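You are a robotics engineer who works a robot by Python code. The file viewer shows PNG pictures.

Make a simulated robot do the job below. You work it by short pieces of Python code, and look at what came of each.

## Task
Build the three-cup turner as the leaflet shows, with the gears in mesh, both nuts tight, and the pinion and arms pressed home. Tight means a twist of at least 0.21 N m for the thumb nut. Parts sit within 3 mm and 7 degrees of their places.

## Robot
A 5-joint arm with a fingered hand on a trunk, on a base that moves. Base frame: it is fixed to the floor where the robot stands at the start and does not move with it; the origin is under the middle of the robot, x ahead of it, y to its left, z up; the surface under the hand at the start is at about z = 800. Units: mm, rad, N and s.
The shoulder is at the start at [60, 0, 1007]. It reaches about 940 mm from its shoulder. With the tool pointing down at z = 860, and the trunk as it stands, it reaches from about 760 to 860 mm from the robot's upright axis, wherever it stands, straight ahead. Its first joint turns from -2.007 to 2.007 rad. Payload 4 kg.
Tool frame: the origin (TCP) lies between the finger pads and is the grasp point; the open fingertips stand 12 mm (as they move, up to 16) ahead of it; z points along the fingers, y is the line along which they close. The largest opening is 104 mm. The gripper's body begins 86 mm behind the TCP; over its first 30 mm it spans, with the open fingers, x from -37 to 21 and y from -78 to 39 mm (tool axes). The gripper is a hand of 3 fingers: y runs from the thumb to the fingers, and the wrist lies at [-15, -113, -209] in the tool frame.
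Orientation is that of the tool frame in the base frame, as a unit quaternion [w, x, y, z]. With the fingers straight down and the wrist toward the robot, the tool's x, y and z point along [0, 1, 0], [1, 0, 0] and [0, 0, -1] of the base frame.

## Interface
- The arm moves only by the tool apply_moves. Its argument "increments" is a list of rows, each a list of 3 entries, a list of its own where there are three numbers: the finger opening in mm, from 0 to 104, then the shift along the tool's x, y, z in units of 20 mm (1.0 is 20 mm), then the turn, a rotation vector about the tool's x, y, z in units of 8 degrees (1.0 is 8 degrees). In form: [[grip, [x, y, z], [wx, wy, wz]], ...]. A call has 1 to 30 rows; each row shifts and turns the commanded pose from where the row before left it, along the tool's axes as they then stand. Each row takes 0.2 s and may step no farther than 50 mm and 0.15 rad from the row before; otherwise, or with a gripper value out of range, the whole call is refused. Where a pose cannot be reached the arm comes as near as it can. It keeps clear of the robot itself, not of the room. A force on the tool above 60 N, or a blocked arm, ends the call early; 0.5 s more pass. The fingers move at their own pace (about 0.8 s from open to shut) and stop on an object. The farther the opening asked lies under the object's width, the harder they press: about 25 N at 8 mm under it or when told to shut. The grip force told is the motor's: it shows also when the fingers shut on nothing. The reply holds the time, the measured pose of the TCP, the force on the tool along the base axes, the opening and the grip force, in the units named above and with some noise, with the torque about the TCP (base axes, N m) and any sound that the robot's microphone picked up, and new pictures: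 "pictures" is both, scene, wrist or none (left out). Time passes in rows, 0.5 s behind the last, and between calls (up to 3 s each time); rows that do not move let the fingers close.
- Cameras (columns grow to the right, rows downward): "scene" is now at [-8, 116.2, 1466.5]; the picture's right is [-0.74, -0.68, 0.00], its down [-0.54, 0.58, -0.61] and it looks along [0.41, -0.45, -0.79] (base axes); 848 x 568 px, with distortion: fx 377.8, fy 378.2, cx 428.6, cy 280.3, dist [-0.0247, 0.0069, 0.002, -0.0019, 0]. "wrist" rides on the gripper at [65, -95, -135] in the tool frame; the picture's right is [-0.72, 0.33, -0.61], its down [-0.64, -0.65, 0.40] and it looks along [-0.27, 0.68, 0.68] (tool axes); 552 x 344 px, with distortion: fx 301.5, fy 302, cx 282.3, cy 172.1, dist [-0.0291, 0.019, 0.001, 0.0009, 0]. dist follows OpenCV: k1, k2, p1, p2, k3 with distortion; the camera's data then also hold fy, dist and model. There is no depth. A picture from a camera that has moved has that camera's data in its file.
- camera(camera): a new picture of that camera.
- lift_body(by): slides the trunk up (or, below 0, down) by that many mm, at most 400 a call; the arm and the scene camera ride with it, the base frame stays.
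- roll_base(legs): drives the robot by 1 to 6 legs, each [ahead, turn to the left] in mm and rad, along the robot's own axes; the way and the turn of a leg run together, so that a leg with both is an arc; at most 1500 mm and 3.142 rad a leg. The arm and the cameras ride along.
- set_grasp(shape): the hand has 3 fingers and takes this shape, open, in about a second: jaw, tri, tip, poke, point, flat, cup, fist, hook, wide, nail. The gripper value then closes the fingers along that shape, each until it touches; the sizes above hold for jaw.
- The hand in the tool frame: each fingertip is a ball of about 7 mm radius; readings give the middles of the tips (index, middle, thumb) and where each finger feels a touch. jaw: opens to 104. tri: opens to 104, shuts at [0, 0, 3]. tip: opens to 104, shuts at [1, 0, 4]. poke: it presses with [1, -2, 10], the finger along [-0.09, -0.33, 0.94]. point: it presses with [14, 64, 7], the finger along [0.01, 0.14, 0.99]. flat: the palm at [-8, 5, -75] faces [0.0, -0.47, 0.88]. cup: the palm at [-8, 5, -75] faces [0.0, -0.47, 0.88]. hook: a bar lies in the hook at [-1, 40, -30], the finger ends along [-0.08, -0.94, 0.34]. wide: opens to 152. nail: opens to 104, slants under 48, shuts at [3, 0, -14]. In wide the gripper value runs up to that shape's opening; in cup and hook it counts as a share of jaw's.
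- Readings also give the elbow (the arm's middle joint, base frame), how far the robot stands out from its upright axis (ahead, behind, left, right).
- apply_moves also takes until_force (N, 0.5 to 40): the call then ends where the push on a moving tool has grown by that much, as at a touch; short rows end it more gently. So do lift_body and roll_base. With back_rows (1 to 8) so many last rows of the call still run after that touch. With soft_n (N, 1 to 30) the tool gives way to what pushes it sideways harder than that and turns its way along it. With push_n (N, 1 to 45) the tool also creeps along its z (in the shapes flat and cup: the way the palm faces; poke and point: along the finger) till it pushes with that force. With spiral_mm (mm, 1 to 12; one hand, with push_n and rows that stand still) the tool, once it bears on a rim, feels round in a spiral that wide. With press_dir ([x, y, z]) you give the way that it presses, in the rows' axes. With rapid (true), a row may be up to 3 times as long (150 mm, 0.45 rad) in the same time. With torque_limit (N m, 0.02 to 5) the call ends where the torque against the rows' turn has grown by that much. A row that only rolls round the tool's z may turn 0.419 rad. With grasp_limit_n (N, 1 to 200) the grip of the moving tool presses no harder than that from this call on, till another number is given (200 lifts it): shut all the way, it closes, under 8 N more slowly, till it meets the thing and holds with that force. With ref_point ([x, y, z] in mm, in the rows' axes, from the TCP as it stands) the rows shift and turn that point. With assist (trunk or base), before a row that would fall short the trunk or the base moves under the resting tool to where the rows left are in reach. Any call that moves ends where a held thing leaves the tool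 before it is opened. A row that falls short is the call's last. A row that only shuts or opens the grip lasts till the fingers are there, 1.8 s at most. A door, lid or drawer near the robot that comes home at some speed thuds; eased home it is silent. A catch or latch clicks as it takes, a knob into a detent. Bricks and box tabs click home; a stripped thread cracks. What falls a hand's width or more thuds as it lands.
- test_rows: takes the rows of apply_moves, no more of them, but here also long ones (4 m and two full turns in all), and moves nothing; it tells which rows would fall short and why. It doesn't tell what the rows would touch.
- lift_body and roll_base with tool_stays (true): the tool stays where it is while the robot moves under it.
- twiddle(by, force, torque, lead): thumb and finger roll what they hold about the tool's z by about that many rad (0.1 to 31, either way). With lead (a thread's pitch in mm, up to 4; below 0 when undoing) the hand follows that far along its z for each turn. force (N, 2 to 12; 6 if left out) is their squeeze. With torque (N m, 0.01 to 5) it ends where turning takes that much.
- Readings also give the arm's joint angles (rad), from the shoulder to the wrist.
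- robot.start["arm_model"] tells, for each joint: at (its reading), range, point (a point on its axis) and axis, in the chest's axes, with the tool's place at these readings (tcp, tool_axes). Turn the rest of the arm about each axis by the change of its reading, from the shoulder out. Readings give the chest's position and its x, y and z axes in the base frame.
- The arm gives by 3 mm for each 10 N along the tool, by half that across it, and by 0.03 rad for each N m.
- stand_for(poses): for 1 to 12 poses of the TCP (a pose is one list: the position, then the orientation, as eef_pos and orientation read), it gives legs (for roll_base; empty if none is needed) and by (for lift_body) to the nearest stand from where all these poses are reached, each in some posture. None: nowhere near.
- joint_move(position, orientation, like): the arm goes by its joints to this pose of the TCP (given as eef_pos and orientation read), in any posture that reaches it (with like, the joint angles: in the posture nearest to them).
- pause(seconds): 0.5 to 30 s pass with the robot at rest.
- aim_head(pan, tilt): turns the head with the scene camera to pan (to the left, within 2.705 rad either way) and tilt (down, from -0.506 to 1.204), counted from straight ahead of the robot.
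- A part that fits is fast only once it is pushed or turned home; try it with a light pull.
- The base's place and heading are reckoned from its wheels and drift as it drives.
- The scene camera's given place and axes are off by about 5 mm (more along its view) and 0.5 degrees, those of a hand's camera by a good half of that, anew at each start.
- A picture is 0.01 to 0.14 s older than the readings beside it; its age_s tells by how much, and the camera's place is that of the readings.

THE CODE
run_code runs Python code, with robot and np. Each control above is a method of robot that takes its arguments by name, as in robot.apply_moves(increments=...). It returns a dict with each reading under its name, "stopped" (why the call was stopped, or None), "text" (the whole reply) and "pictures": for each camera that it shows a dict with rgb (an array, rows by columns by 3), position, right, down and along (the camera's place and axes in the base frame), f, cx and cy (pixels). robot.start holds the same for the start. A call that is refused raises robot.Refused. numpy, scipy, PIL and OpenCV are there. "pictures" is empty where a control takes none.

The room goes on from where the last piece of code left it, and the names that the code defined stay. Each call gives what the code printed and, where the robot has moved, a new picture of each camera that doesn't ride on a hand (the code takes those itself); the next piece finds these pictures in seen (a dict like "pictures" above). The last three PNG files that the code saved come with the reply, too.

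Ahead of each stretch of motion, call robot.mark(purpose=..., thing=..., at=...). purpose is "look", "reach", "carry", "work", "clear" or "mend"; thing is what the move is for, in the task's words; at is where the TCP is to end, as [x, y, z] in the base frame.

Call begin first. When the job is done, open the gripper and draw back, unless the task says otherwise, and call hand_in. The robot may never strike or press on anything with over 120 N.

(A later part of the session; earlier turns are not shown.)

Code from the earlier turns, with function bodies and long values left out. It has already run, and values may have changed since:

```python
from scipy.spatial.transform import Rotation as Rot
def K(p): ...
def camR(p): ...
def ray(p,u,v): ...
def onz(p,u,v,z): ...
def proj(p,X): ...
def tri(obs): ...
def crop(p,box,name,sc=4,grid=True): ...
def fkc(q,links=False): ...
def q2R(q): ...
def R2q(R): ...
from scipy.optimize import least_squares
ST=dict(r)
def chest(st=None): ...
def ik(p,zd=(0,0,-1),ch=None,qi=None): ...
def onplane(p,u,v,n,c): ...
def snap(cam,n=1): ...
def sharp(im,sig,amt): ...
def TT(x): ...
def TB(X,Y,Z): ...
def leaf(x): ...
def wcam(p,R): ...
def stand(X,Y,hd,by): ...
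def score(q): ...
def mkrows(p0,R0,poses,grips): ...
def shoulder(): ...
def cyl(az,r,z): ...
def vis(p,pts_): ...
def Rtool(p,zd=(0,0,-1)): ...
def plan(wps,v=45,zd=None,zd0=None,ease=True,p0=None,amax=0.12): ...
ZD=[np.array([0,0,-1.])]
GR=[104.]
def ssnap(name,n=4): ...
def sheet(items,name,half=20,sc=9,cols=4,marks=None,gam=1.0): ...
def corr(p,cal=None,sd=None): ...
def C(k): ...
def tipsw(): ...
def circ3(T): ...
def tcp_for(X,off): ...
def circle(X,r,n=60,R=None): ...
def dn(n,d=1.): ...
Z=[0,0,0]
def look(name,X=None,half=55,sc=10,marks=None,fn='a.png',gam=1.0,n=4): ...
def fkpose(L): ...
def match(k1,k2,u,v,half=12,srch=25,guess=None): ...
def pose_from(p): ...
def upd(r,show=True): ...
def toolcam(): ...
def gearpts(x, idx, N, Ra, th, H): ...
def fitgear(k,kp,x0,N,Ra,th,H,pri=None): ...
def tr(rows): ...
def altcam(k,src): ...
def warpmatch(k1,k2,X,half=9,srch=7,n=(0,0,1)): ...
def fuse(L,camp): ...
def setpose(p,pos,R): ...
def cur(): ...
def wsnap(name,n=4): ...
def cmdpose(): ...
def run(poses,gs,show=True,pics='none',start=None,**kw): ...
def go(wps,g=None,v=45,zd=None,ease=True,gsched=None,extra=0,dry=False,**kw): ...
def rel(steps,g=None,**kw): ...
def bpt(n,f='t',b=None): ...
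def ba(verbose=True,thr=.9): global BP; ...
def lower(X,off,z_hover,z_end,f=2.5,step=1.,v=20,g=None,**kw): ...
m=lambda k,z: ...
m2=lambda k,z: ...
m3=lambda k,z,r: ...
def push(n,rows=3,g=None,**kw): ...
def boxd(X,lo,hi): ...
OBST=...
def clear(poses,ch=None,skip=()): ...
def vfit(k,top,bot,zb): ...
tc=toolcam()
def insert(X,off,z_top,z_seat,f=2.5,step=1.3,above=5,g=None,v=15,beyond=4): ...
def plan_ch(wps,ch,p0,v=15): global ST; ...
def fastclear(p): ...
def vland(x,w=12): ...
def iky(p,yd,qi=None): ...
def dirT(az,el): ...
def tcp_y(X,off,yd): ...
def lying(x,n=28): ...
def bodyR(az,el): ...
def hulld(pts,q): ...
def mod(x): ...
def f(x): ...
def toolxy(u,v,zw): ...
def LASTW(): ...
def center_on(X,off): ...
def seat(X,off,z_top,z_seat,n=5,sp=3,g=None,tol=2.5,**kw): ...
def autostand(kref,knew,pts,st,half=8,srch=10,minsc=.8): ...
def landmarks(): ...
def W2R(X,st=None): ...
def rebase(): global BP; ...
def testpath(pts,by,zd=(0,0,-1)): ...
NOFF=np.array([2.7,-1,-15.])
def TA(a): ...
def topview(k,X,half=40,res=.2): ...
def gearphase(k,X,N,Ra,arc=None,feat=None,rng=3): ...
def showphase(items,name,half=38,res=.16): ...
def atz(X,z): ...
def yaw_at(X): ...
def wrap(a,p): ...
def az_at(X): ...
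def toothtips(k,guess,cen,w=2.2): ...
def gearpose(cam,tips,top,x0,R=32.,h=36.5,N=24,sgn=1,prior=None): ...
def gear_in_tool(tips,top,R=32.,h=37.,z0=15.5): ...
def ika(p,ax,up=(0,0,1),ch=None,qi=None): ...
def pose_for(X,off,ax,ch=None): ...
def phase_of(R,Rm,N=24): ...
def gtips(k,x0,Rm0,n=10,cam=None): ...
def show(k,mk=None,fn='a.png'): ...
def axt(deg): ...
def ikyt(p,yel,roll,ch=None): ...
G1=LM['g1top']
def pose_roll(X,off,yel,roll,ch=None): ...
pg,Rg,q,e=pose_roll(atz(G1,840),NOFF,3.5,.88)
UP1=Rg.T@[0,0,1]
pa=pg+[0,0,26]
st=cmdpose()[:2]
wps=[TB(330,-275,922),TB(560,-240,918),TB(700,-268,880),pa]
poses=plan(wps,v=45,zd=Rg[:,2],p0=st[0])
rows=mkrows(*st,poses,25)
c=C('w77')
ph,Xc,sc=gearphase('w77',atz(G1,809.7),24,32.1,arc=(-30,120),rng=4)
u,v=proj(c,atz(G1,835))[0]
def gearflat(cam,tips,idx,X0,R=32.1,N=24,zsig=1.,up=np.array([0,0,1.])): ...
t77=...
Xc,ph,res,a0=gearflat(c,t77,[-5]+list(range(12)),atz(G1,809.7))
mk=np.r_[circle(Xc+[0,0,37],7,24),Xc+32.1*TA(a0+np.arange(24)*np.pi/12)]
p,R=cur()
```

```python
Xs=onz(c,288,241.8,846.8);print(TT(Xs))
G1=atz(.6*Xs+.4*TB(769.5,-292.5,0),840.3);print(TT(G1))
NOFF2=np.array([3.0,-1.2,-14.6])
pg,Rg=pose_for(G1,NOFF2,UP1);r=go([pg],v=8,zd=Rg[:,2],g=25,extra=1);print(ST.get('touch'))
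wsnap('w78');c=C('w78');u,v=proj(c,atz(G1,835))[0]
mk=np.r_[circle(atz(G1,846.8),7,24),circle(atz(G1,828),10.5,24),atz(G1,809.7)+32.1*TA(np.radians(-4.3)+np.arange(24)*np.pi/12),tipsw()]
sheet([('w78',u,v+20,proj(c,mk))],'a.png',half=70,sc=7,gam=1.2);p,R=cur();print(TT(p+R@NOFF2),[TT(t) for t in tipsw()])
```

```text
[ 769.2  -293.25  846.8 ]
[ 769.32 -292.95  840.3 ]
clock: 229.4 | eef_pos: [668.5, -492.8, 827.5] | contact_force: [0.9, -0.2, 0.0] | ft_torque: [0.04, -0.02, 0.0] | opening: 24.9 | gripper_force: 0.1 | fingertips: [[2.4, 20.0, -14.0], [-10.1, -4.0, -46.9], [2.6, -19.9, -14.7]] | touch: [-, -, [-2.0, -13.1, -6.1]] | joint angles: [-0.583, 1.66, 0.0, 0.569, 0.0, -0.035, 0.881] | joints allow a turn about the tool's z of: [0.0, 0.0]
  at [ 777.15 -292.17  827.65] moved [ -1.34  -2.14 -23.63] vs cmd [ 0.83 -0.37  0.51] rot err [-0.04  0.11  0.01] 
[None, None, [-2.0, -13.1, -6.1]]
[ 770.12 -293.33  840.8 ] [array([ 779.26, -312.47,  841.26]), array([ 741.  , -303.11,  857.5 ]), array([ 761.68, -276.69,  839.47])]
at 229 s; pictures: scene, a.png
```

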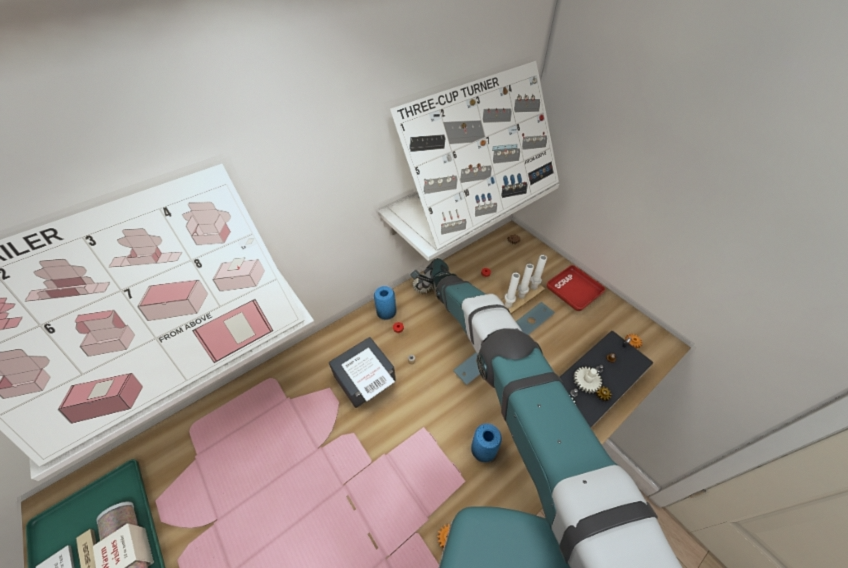

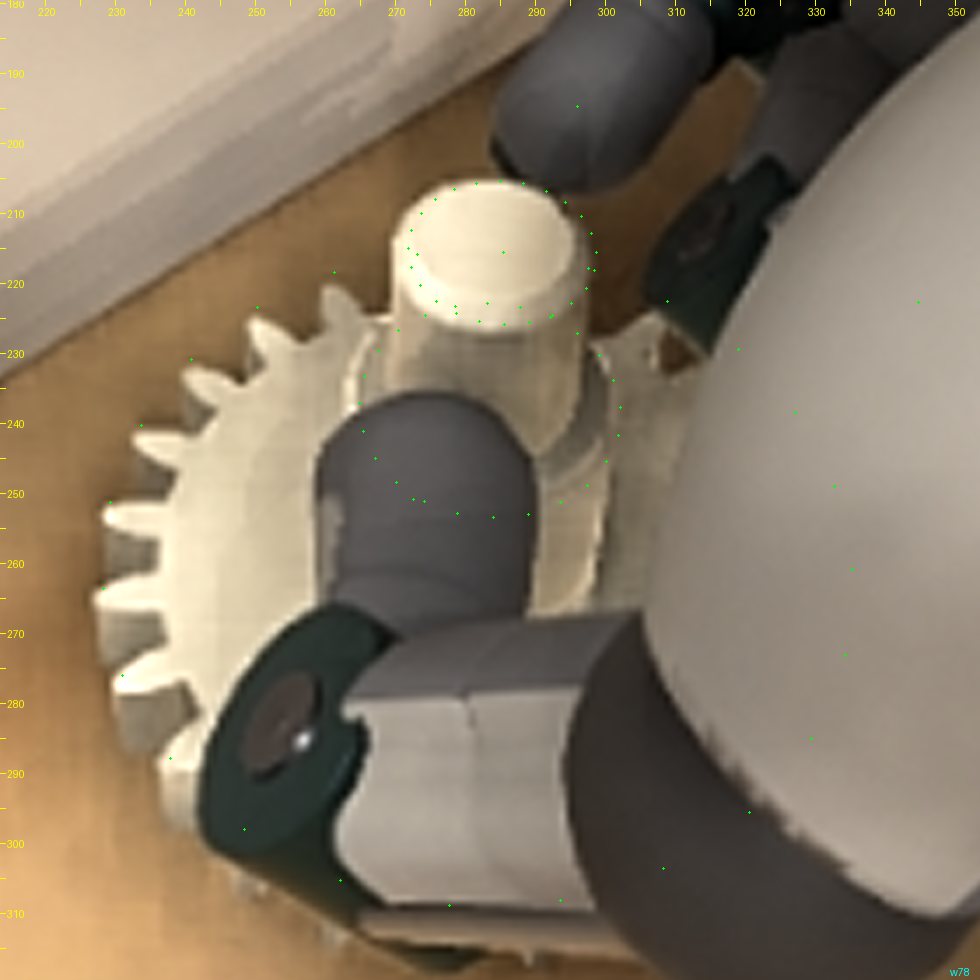

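```python
Xs=onz(c,283.3,215.8,846.8);print(TT(Xs),R.T@(atz(Xs,841.5)-p))
st=cmdpose()[:2];pz=st[0]+[0,0,1.0];ps=[(pz,Rtool(pz,ZD[0]))]*4
r=run(ps,[25,0,0,0],start=st,grasp_limit_n=8);print(ST.get('touch'))
wsnap('w79');sheet([('w79',285,250)],'a.png',half=70,sc=7,gam=1.2)
```

```text
[ 769.84 -291.96  846.8 ] [  3.76  -2.5  -15.  ]
clock: 231.7 | eef_pos: [668.7, -492.5, 827.9] | contact_force: [0.6, -0.6, 1.2] | mean force: [-0.21, 0.31, 0.8] | ft_torque: [-0.01, 0.0, 0.02] | opening: 7.8 | gripper_force: 7.1 | fingertips: [[3.0, 9.2, -13.1], [-8.3, -4.3, -55.3], [3.2, -17.1, -14.2]] | touch: [[0.5, 3.6, -9.7], -, [1.0, -11.6, -9.3]] | joint angles: [-0.585, 1.656, 0.0, 0.574, 0.0, -0.035, 0.881] | joints allow a turn about the tool's z of: [0.0, 0.0]
  at [ 777.52 -291.28  828.23] moved [0.36 0.89 0.58] vs cmd [1.05 0.79 0.16] rot err [ 0.05  0.05 -0.02] 
[[0.5, 3.6, -9.7], None, [1.0, -11.6, -9.3]]
at 232 s; pictures: scene, a.png
```

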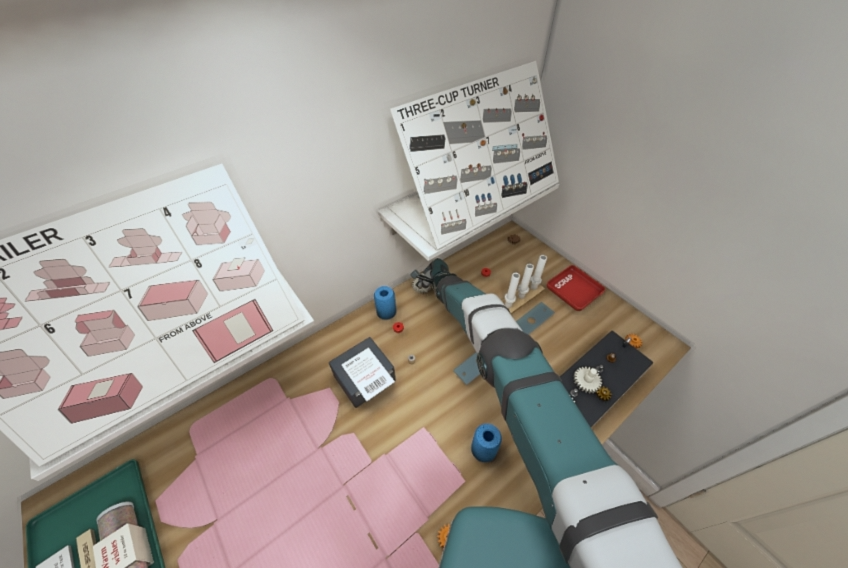

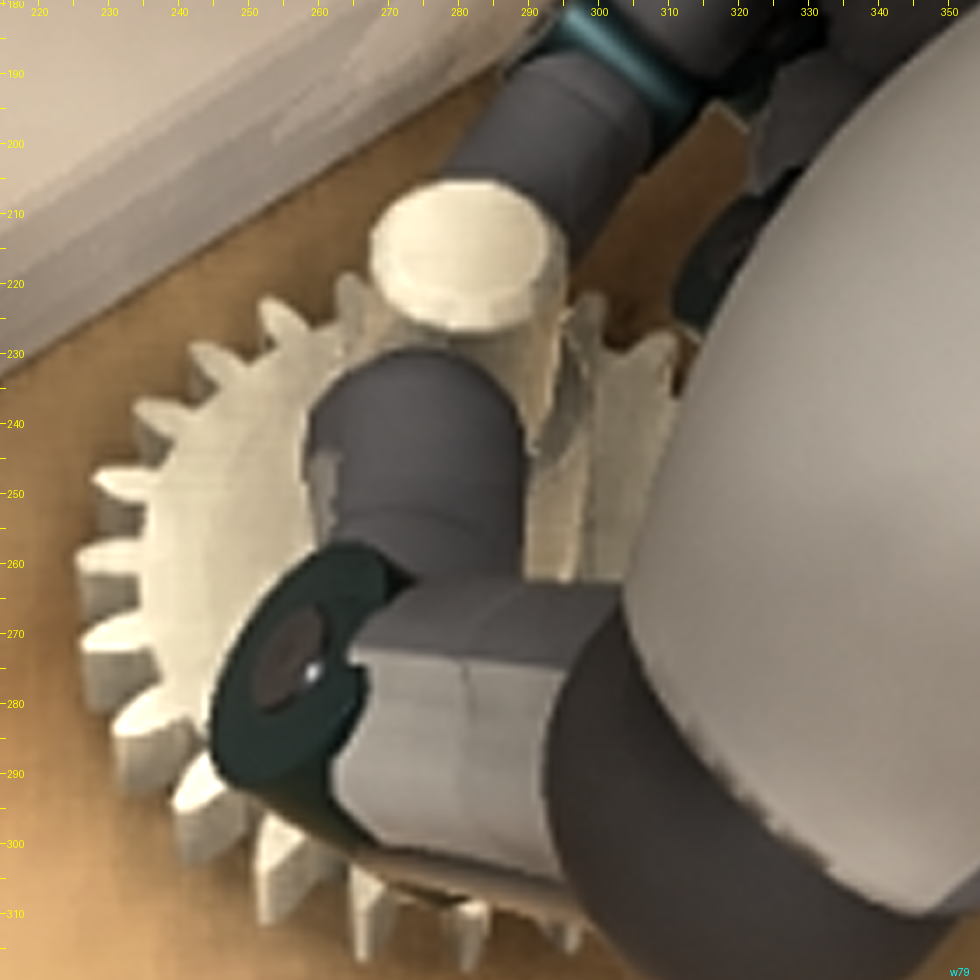

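```python
robot.mark(purpose='carry',thing='cup gear',at=bpt('aR',875).tolist())
r=rel([[0,0,2],[0,0,4],TB(-3,1,4),TB(-7,2,2),TB(-5,2,1),Z]);print(ST.get('touch'))
wsnap('w80');sheet([('w80',285,250)],'a.png',half=70,sc=7,gam=1.2)
```

```text
clock: 233.2 | eef_pos: [653.8, -483.5, 841.5] | contact_force: [-0.3, 0.3, -0.6] | ft_torque: [0.0, -0.01, 0.03] | opening: 7.1 | gripper_force: 7.6 | fingertips: [[4.9, 8.6, -12.4], [-7.9, -3.4, -57.4], [3.1, -15.8, -13.7]] | touch: [[3.3, 3.6, -11.4], -, [3.1, -11.6, -12.4]] | joint angles: [-0.579, 1.524, 0.0, 0.812, 0.0, -0.134, 0.881] | joints allow a turn about the tool's z of: [0.0, 0.0]
  at [ 760.75 -287.71  841.1 ] moved [-16.77   3.56  12.87] vs cmd [-0.64 -0.64 -0.12] rot err [ 0.09 -0.23  0.07] 
[[3.3, 3.6, -11.4], None, [3.1, -11.6, -12.4]]
at 233 s; pictures: scene, a.png
```

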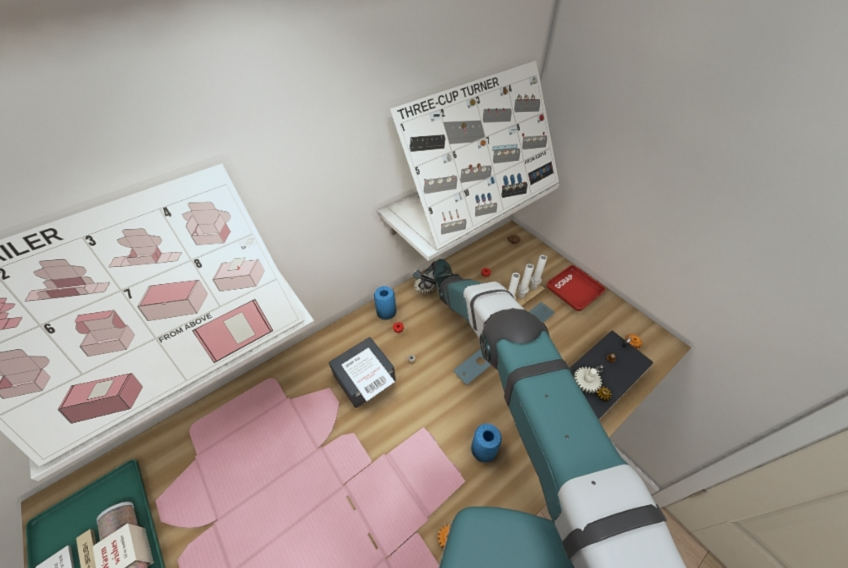

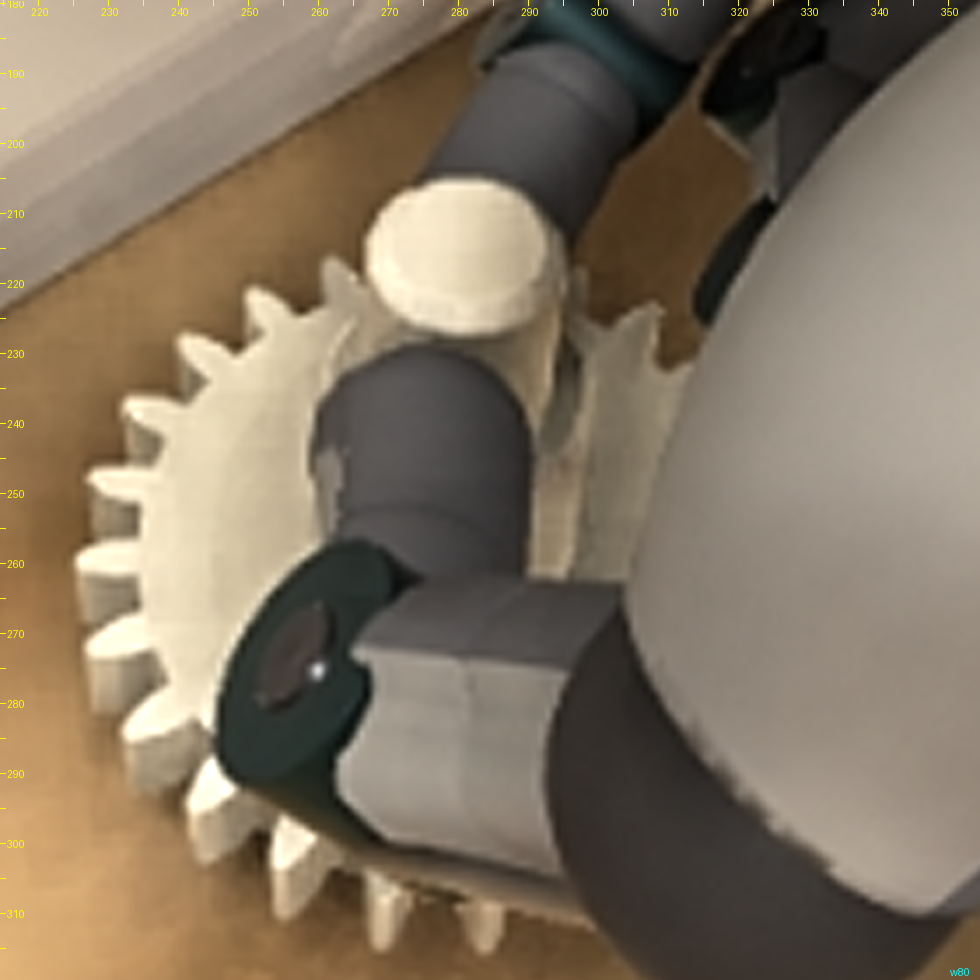

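```python
def gear_fit(cam,tips,idx,top,c0,up0,R=32.1,h=38.,N=24,pin=None):
    best=None;idx=np.array(idx);up0=np.array(up0,float)/np.linalg.norm(up0)
    B=Rot.align_vectors([up0],[[0,0,1]])[0]
    for a0 in np.arange(0,6.28,.8):
        def f(x):
            Rm=(Rot.from_rotvec(x[3:6])*B*Rot.from_rotvec([0,0,a0])).as_matrix();a=idx*2*np.pi/N
            e=(proj(cam,x[:3]+np.r_[np.c_[R*np.cos(a),R*np.sin(a),0*a],[[0,0,h]]]@Rm.T)-np.r_[tips,[top]])/.35;e[-1]*=2
            if pin is None: return e.ravel()
            d=np.array(pin)-x[:3];return np.r_[e.ravel(),(d-Rm[:,2]*(d@Rm[:,2]))/.7]
        o=least_squares(f,np.r_[c0,0,0,0])
        if best is None or o.cost<best[0].cost: best=(o,(Rot.from_rotvec(o.x[3:6])*B*Rot.from_rotvec([0,0,a0])).as_matrix())
    return best[0].x[:3],best[1],np.sqrt(np.mean(best[0].fun**2))*.35
t80=np.array([(308,223),(261.5,216),(250.3,220.7),(240,227.7),(232,237),(227,247.7),(225.3,259.7),(227,272),(232.3,284.3),(241.5,295)]);i80=[-4]+list(range(9))
for pin in (None,[3.8,-3.7,-13]):
    cF,Rm,e=gear_fit(tc,t80,i80,(281,216.2),NOFF-30*UP1,UP1,pin=pin);print(cF,Rm[:,2],UP1,e,'pinch level',cF+32*Rm[:,2])
AX=Rm[:,2];OFF=cF-10*AX
p,R=cur();print('bottom',TT(p+R@OFF),'axis',TT(R@AX))
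p1,R1=pose_for(bpt('aR',865),OFF,AX);print(TT(p1),phase_of(R1,Rm),ik(p1,R1[:,2])[0])
```

```text
[-16.04  -3.02  12.39] [ 0.62  0.02 -0.79] [ 0.63  0.06 -0.78] 0.18735824272189086 pinch level [  3.72  -2.22 -12.76]
[-15.93  -3.19  12.11] [ 0.62  0.02 -0.79] [ 0.63  0.06 -0.78] 0.223187840997041 pinch level [  3.85  -2.43 -13.03]
bottom [ 755.61 -288.17  811.55] axis [-0.02  0.03  1.  ]
[ 252.   -488.12  894.44] 7.180963906981077 [ 0.18  0.96  2.02 -0.75  0.9 ]
at 233 s; pictures: none, as the robot has not moved
```

```python
def plan_ax(wps,ax,v=35,p0=None,ax0=None):
    st=cmdpose()[:2] if p0 is None else p0
    Rend=ika(np.array(wps[-1]),ax)[1];ps=plan(wps,v=v,zd=Rend[:,2],zd0=st[1][:,2],p0=st[0],amax=.1);a0=st[1].T@[0,0,1.];out=[];n=len(ps);q=ik(st[0],st[1][:,2])[0]
    for i,(p,_) in enumerate(ps):
        w=min(1,(i+1)/max(1,min(n,max(4,n*.6))));q,R,e=ika(p,a0*(1-w)+np.array(ax)*w,qi=q);assert e<1,(e,TT(p));out.append((p,R))
    return st,out
def goax(wps,ax,v=35,g=None,extra=0,**kw):
    st,ps=plan_ax(wps,ax,v);ps=ps+[ps[-1]]*extra;r=run(ps,GR[0] if g is None else g,start=st,**kw);ZD[0]=ps[-1][1][:,2];return r
def partclear(ps,off,rad,skip=()):
    res={}
    for p,R in ps:
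        X=TT(p+R@off)
        for n,(lo,hi) in OBST.items():
            if n in skip: continue
            dxy=np.hypot(*np.maximum(np.maximum(np.array(lo[:2])-X[:2],X[:2]-np.array(hi[:2])),0))-rad;dz=X[2]-hi[2] if lo[2]<900 else 999;d=max(dxy,dz)
            if d<res.get(n,(30,))[0]: res[n]=(round(float(d)),X.round().tolist())
    return res
OBST['plate']=([436,-515,800],[490,-157,820]);OBST['sp2']=([675,-355,800],[693,-337,819]);OBST['base']=([172,-565,800],[307,-203,846]);OBST['posts']=([200,-490,800],[260,-278,862])
wps=[TB(680,-250,858),TB(560,-222,868),TB(440,-275,885),TB(345,-440,900),p1+TB(22,-3,3),p1]
st,ps=plan_ax(wps,AX,v=36);print(len(ps),clear(ps),partclear(ps,OFF,32.5))
print([TT(a).round().tolist() for a,b in ps]);rows=mkrows(*st,ps,0);print(max(np.linalg.norm(r_[2])*np.radians(8) for r_ in rows),robot.test_rows(increments=rows)['text'][:100])
```

```text
21 {'foam1': (12, 5, [622.0, -232.0, 863.0]), 'gM': (36, 3, [252.0, -488.0, 894.0]), 'sR': (30, 2, [260.0, -491.0, 896.0]), 'posts': (36, 1, [252.0, -488.0, 894.0])} {'plate': (23, [517.0, -228.0, 843.0]), 'base': (19, [248.0, -484.0, 865.0]), 'posts': (3, [248.0, -484.0, 865.0]), 'sR': (17, [256.0, -486.0, 866.0])}
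[[747.0, -280.0, 845.0], [717.0, -266.0, 852.0], [686.0, -253.0, 857.0], [655.0, -241.0, 861.0], [622.0, -232.0, 863.0], [589.0, -225.0, 865.0], [555.0, -222.0, 869.0], [522.0, -228.0, 873.0], [491.0, -240.0, 877.0], [461.0, -256.0, 881.0], [437.0, -279.0, 886.0], [421.0, -308.0, 890.0], [407.0, -339.0, 893.0], [394.0, -370.0, 896.0], [377.0, -400.0, 898.0], [358.0, -427.0, 900.0], [333.0, -451.0, 900.0], [307.0, -472.0, 899.0], [278.0, -489.0, 898.0], [260.0, -491.0, 896.0], [252.0, -488.0, 894.0]]
0.06403406050850347 every row is in reach
fingertips at the last pose, as now bent (base frame): [[102.0, -542.0, 908.0]
at 233 s; pictures: scene
```

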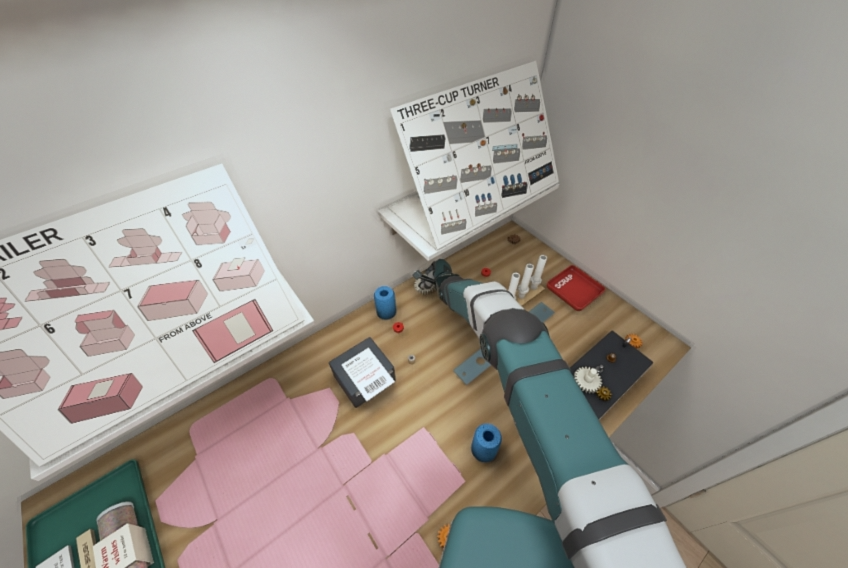

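```python
def roty(v,deg): return Rot.from_rotvec([0,np.radians(deg),0]).apply(v)
AXu=roty(AX,-2);p1,R1=pose_for(bpt('aR',865.5),OFF,AXu);print(phase_of(R1,Rm))
wps=[TB(680,-240,862),TB(560,-210,876),TB(435,-270,890),TB(345,-425,901),p1+TB(22,4,3),p1]
st,ps=plan_ax(wps,AXu,v=36);print(len(ps),clear(ps),partclear(ps,OFF,32.5))
r=goax(wps,AXu,v=36,extra=1);print(ST.get('touch'))
wsnap('w81');sheet([('w81',285,250,np.r_[t80,[[281,216.2]]])],'a.png',half=70,sc=6,gam=1.2)
show('w81',[bpt(n) for n in ('aR','iR','sR')]+[bpt('sR','b'),bpt('aM',895),bpt('m',864.8)],fn='b.png')
p,R=cur();print(TT(p+R@OFF),TT(bpt('aR')),phase_of(R,Rm))
```

```text
5.865826433548392
21 {'foam1': (23, 5, [626.0, -222.0, 869.0]), 'gM': (32, 6, [305.0, -463.0, 900.0]), 'sR': (33, 2, [259.0, -487.0, 896.0]), 'posts': (36, 3, [251.0, -488.0, 895.0])} {'base': (20, [248.0, -484.0, 866.0]), 'posts': (4, [248.0, -484.0, 866.0]), 'sR': (20, [248.0, -484.0, 866.0])}
clock: 237.7 | eef_pos: [109.5, -537.8, 896.2] | contact_force: [-0.8, -0.6, -0.2] | ft_torque: [0.02, 0.01, 0.01] | opening: 6.6 | gripper_force: 8.0 | fingertips: [[2.9, 8.1, -13.0], [-7.9, -3.4, -57.4], [3.1, -15.8, -13.7]] | touch: [[1.5, 3.9, -11.6], -, [1.5, -11.8, -10.4]] | joint angles: [0.187, 0.97, 0.0, 2.028, 0.0, -0.789, 0.932] | joints allow a turn about the tool's z of: [0.0, 0.0]
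  at [ 250.61 -488.32  896.24] moved [-510.13 -200.61   55.14] vs cmd [-0.32 -0.47  1.15] rot err [-0.02 -0.09  0.09] 
[[1.5, 3.9, -11.6], None, [1.5, -11.8, -10.4]]
[ 247.76 -484.36  866.65] [ 248.11 -483.92  858.48] 5.786030345587662
at 238 s; pictures: scene, a.png, b.png
```

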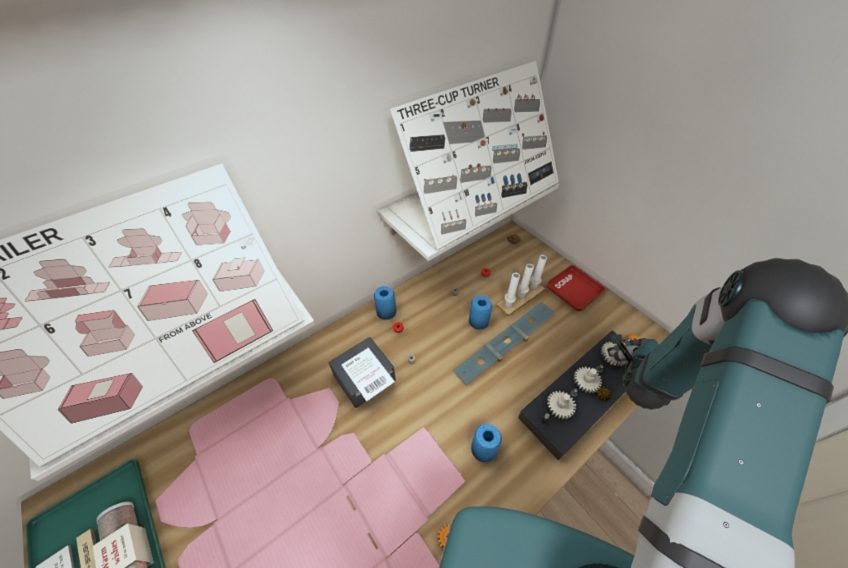

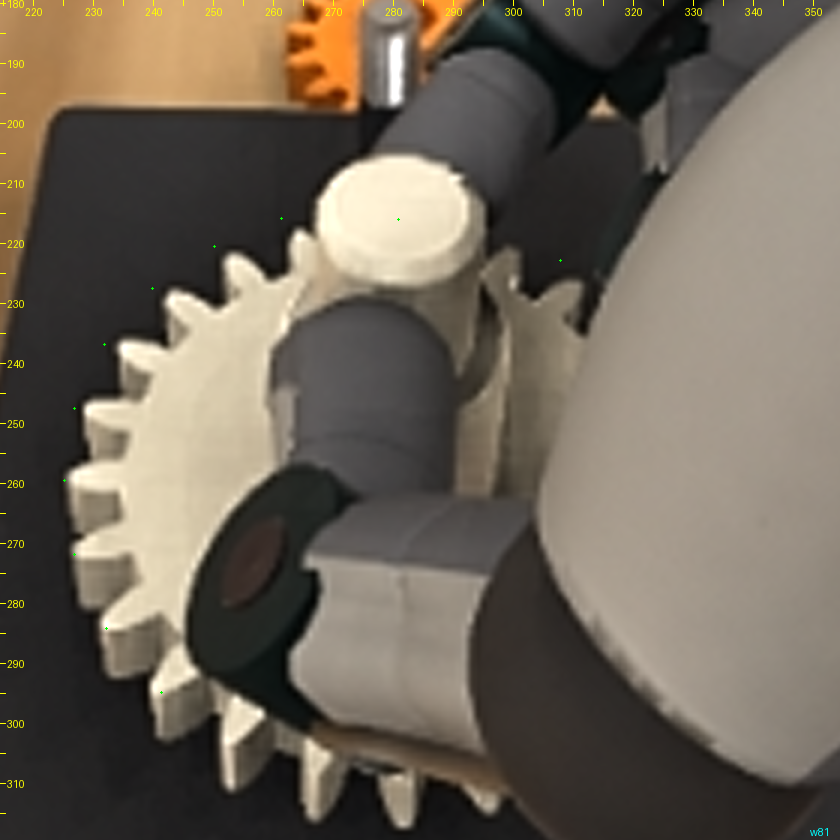

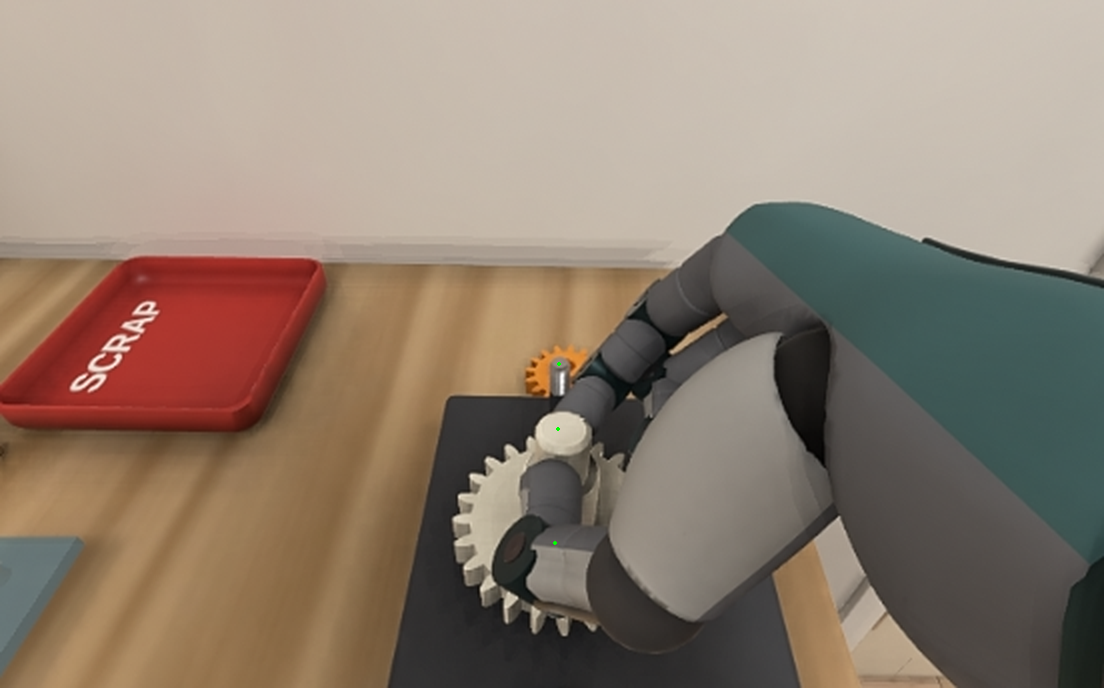

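```python
t81=np.array([(311,226.3),(264.7,217.5),(253,221.8),(242.7,228.5),(234.5,237),(228.3,247.5),(225.7,259.2),(226.7,271.5),(231.3,283.5),(239.7,294.5)])
cF,Rm,e=gear_fit(tc,t81,i80,(281.2,216.3),cF,AX,pin=[3.2,-3.7,-13.3]);AX=Rm[:,2];OFF=cF-10*AX;print(cF,AX,e)
p,R=cur();print('bottom',TT(p+R@OFF),'axis',TT(R@AX),phase_of(R,Rm))
c=C('w81');sheet([('w81',279,190,proj(c,[bpt('sR')]))],'b.png',half=20,sc=12)
print(TT(onz(c,279.5,181.5,883)-bpt('sR')))
```

```text
[-16.48  -4.28  11.37] [ 0.63  0.05 -0.77] 0.21390964301037288
bottom [ 247.19 -482.72  866.84] axis [-0.02 -0.02  1.  ] 2.6049534291006324
[-0.32 -0.05 -0.01]
at 238 s; pictures: b.png
```

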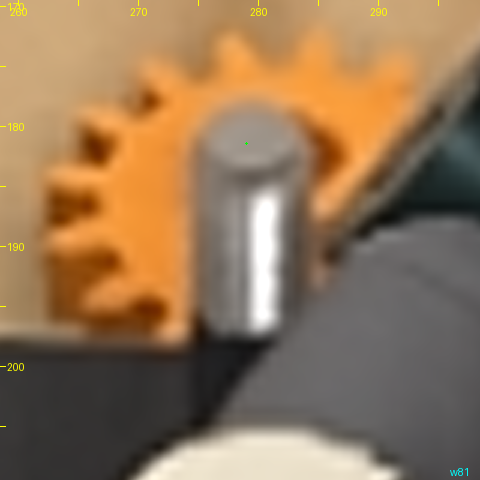

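```python
cor=(bpt('aR')+TB(-.3,0,0)-(p+R@OFF))*.8;cor[2]=0;print(TT(cor))
robot.mark(purpose='work',thing='cup gear',at=(p-[0,0,19]).tolist())
r=rel([cor+[0,0,-1.5],[0,0,-2]]+dn(12,1.4),until_force=2.5);p,R=cur();print('bottom',TT(p+R@OFF),ST.get('touch'))
wsnap('w82');sheet([('w82',285,250,np.r_[t81,[[281.2,216.3]]])],'a.png',half=70,sc=6,gam=1.2)
```

```text
[ 0.49 -0.97  0.  ]
clock: 239.4 | eef_pos: [108.5, -538.5, 890.6] | contact_force: [0.3, 0.3, 0.5] | ft_torque: [0.01, 0.01, 0.0] | opening: 7.0 | gripper_force: 8.2 | fingertips: [[2.5, 8.6, -11.6], [-7.9, -3.4, -57.4], [0.7, -15.6, -15.2]] | touch: [[2.4, 4.2, -10.8], -, [-0.2, -9.6, -11.1]] | joint angles: [0.187, 0.99, 0.0, 2.018, 0.0, -0.796, 0.932] | joints allow a turn about the tool's z of: [0.0, 0.0] | stopped in row 6: the force on the tool changed by as much as was asked; the commanded pose now lies on the row's line, as far along as the tool got
  at [ 250.58 -488.35  889.42] moved [-0.03 -0.03 -6.82] vs cmd [-0.65  0.48 14.39] rot err [-0.01 -0.13  0.23] STOP
bottom [ 247.16 -482.7   860.02] [[2.4, 4.2, -10.8], None, [-0.2, -9.6, -11.1]]
at 239 s; pictures: scene, a.png
```

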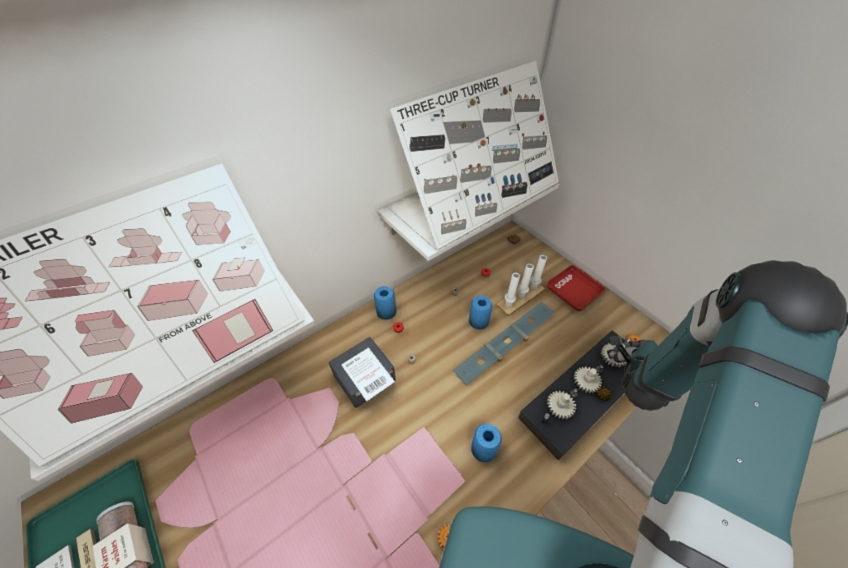

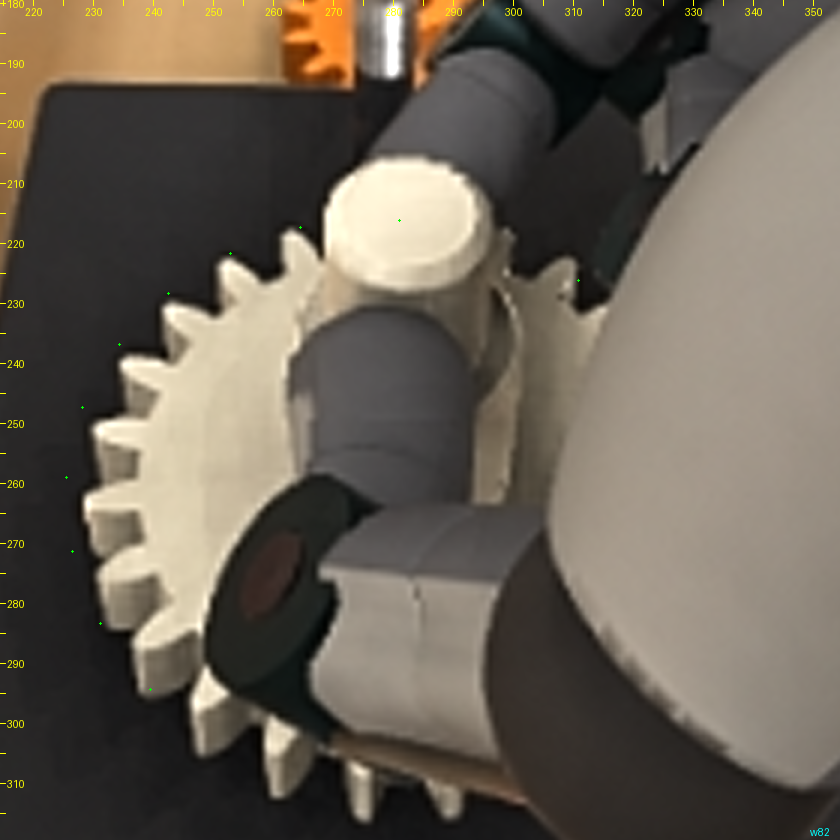

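```python
t82=np.array([(310,222),(262.5,218),(251.5,222.7),(242,230.5),(234.7,239.5),(230,250.7),(228.5,262.7),(231,275.3),(237,287.5),(246.7,297.5)])
for pin in (None,[1.6,-3.5,-13.4]):
    cF,Rm,e=gear_fit(tc,t82,i80,(282.5,216.7),cF,AX,pin=pin);AX=Rm[:,2];OFF=cF-10*AX;print(cF,AX,e)
    p,R=cur();print('bottom',TT(p+R@OFF),'axis',TT(R@AX),phase_of(R,Rm))
c=C('w82');sheet([('w82',279,185,proj(c,[bpt('sR')]))],'b.png',half=20,sc=12);print(TT(bpt('aR')),TT(cmdpose()[0]),TT(p))
```

```text
[-17.61  -2.78  11.08] [ 0.64  0.02 -0.77] 0.14965255082285098
bottom [ 245.43 -484.    859.55] axis [0. 0. 1.] -7.197067851506375
[-17.49  -2.96  10.78] [ 0.64  0.02 -0.77] 0.20450210149455925
bottom [ 245.4  -483.8   859.85] axis [0.   0.01 1.  ] -7.230012849929054
[ 248.11 -483.92  858.48] [ 251.41 -489.12  890.86] [ 250.58 -488.35  889.42]
at 239 s; pictures: scene, b.png
```

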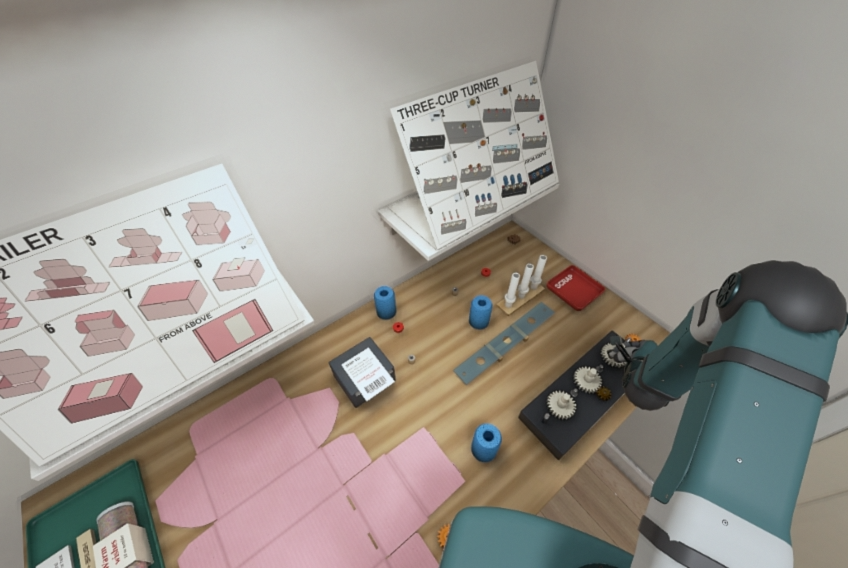

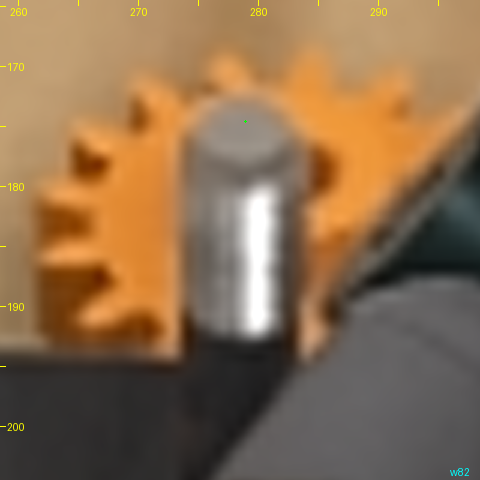

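```python
r=rel([TB(1.4,.2,.3),TB(1.1,0,0),Z]+dn(11,1.3),until_force=2.5);p,R=cur();print('bottom',TT(p+R@OFF),ST.get('touch'))
wsnap('w83');sheet([('w83',285,250,np.r_[t82,[[282.5,216.7]]])],'a.png',half=70,sc=6,gam=1.2)
```

```text
clock: 242.8 | eef_pos: [111.5, -538.9, 877.3] | contact_force: [0.1, 0.5, 0.4] | ft_torque: [0.01, 0.02, 0.02] | opening: 5.9 | gripper_force: 8.0 | fingertips: [[2.5, 8.6, -11.6], [-7.9, -3.4, -57.4], [1.8, -15.6, -14.0]] | touch: [[1.8, 4.0, -10.7], -, [0.4, -10.5, -11.7]] | joint angles: [0.182, 1.026, 0.0, 1.995, 0.0, -0.813, 0.923] | joints allow a turn about the tool's z of: [0.0, 0.0] | stopped in row 14: the force on the tool changed by as much as was asked; the commanded pose now lies on the row's line, as far along as the tool got
  at [ 253.47 -488.37  877.97] moved [  2.89  -0.02 -11.44] vs cmd [-0.44  0.55  1.11] rot err [ 0.05 -0.23  0.06] STOP
bottom [ 248.11 -484.06  848.4 ] [[1.8, 4.0, -10.7], None, [0.4, -10.5, -11.7]]
at 243 s; pictures: scene, a.png
```

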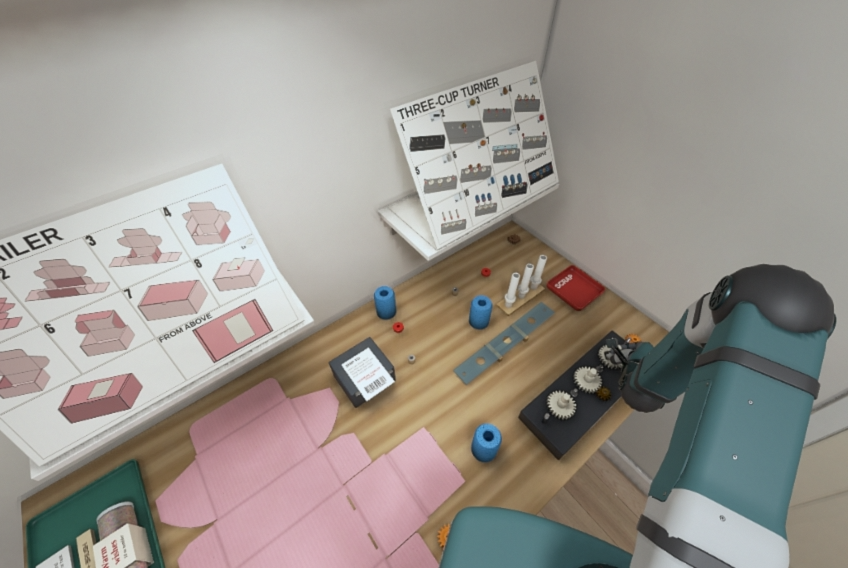

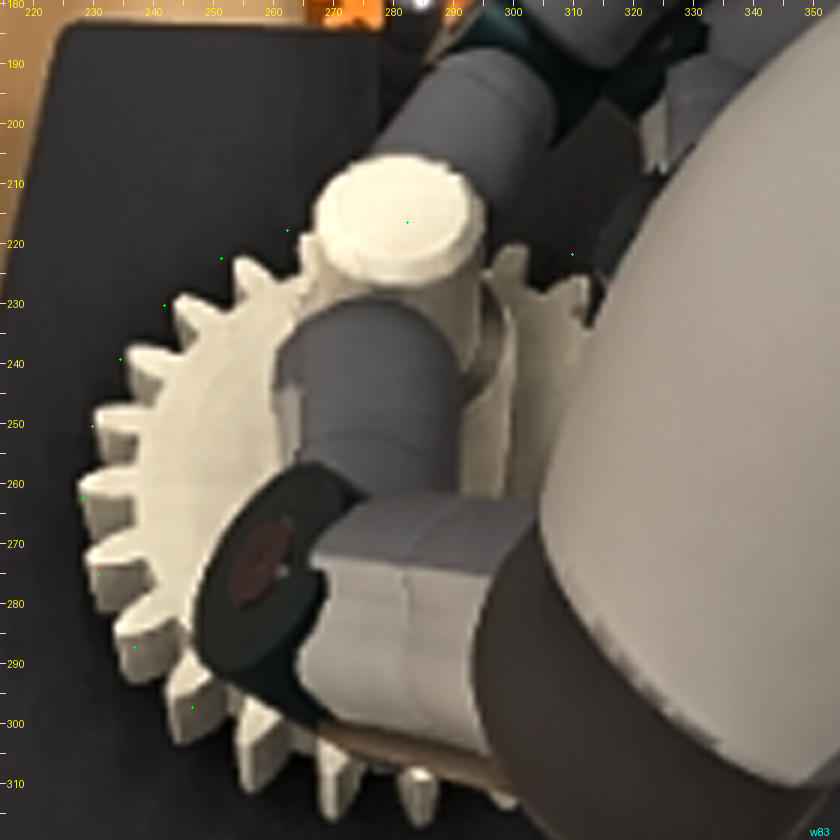

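```python
t83=np.array([(312.3,225.7),(265,218.3),(254,222.3),(243.7,229),(235.7,237.7),(230,248),(227.7,260),(229,272.3),(233.7,284.5),(242.5,295.3)])
cF,Rm,e=gear_fit(tc,t83,i80,(281,216.2),cF,AX);AX=Rm[:,2];OFF=cF-10*AX;p,R=cur();print('bottom',TT(p+R@OFF),'axis',TT(R@AX),phase_of(R,Rm),e)
print(gearflat(C('w83'),t83,i80,bpt('aR',858),zsig=.5)[:2])
```

```text
bottom [ 248.69 -483.66  847.76] axis [ 0.01 -0.01  1.  ] 3.8668654297924974 0.16531930757161956
(array([ 107.52, -533.25,  857.54]), np.float64(3.837552683542526))
at 243 s; pictures: none, as the robot has not moved
```

```python
st=cmdpose()[:2];PINp=np.array([2.2,-3.5,-12.8]);Xp=st[0]+st[1]@PINp;up0=st[1].T@[0,0,1.]
ps=[pose_for(Xp+[0,0,.3],PINp,roty(up0,-a)) for a in (1.5,3.2,4.3,4.3)];print(phase_of(ps[-1][1],Rm))
r=run(ps,0,start=st);ZD[0]=ps[-1][1][:,2]
p,R=cur();robot.mark(purpose='clear',thing='cup gear',at=(p+[0,0,40]).tolist())
r=rel([Z,[0,0,6],[0,0,16],[0,0,16]],g=26)
wsnap('w84');c=C('w84');ph,Xc,sc=gearphase('w84',bpt('aR',858),24,32.1,arc=(-60,60),rng=1.5);print(ph,TT(Xc),sc,TT(bpt('aR')))
u,v=proj(c,bpt('aR',860))[0];sheet([('w84',u,v,proj(c,np.r_[bpt('aR',858)+32.1*TA(np.radians(1.05)+np.arange(24)*np.pi/12),circle(bpt('aR',895),7,16)]))],'a.png',half=60,sc=7,gam=1.3)
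OBST['gR']=([237,-495,800],[259,-473,897]);ssnap('s15');show('w84',fn='b.png')
```

```text
1.5757137162793953
clock: 243.7 | eef_pos: [111.2, -539.5, 880.9] | contact_force: [-0.5, 0.6, -0.7] | ft_torque: [0.04, 0.03, -0.03] | opening: 5.9 | gripper_force: 7.6 | fingertips: [[2.5, 8.6, -11.6], [-7.9, -3.4, -57.4], [1.8, -15.6, -14.0]] | touch: [[2.2, 3.7, -12.0], -, [1.4, -10.7, -11.0]] | joint angles: [0.182, 1.049, 0.0, 2.004, 0.0, -0.901, 0.995] | joints allow a turn about the tool's z of: [0.0, 0.0]
  at [ 254.53 -489.17  880.43] moved [ 1.06 -0.8   2.46] vs cmd [-0.14  0.53  0.55] rot err [-0.12  0.03 -0.01] 
clock: 245.5 | eef_pos: [112.0, -541.0, 917.6] | contact_force: [-0.4, 0.4, 0.0] | ft_torque: [0.01, 0.02, -0.02] | opening: 26.1 | gripper_force: 0.1 | fingertips: [[1.8, 20.2, -13.1], [-8.1, -4.8, -48.6], [1.8, -20.5, -14.9]] | joint angles: [0.182, 0.941, 0.0, 2.063, 0.0, -0.852, 0.995] | joints allow a turn about the tool's z of: [0.0, 0.0]
  at [ 254.61 -490.17  917.46] moved [ 0.09 -1.01 37.03] vs cmd [-0.11 -0.45 -0.35] rot err [-0.16  0.07 -0.01] 
-2.156515321573133 [ 247.41 -481.91  858.  ] 38.03833903961012 [ 248.11 -483.92  858.48]
at 246 s; pictures: scene, a.png, b.png
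```

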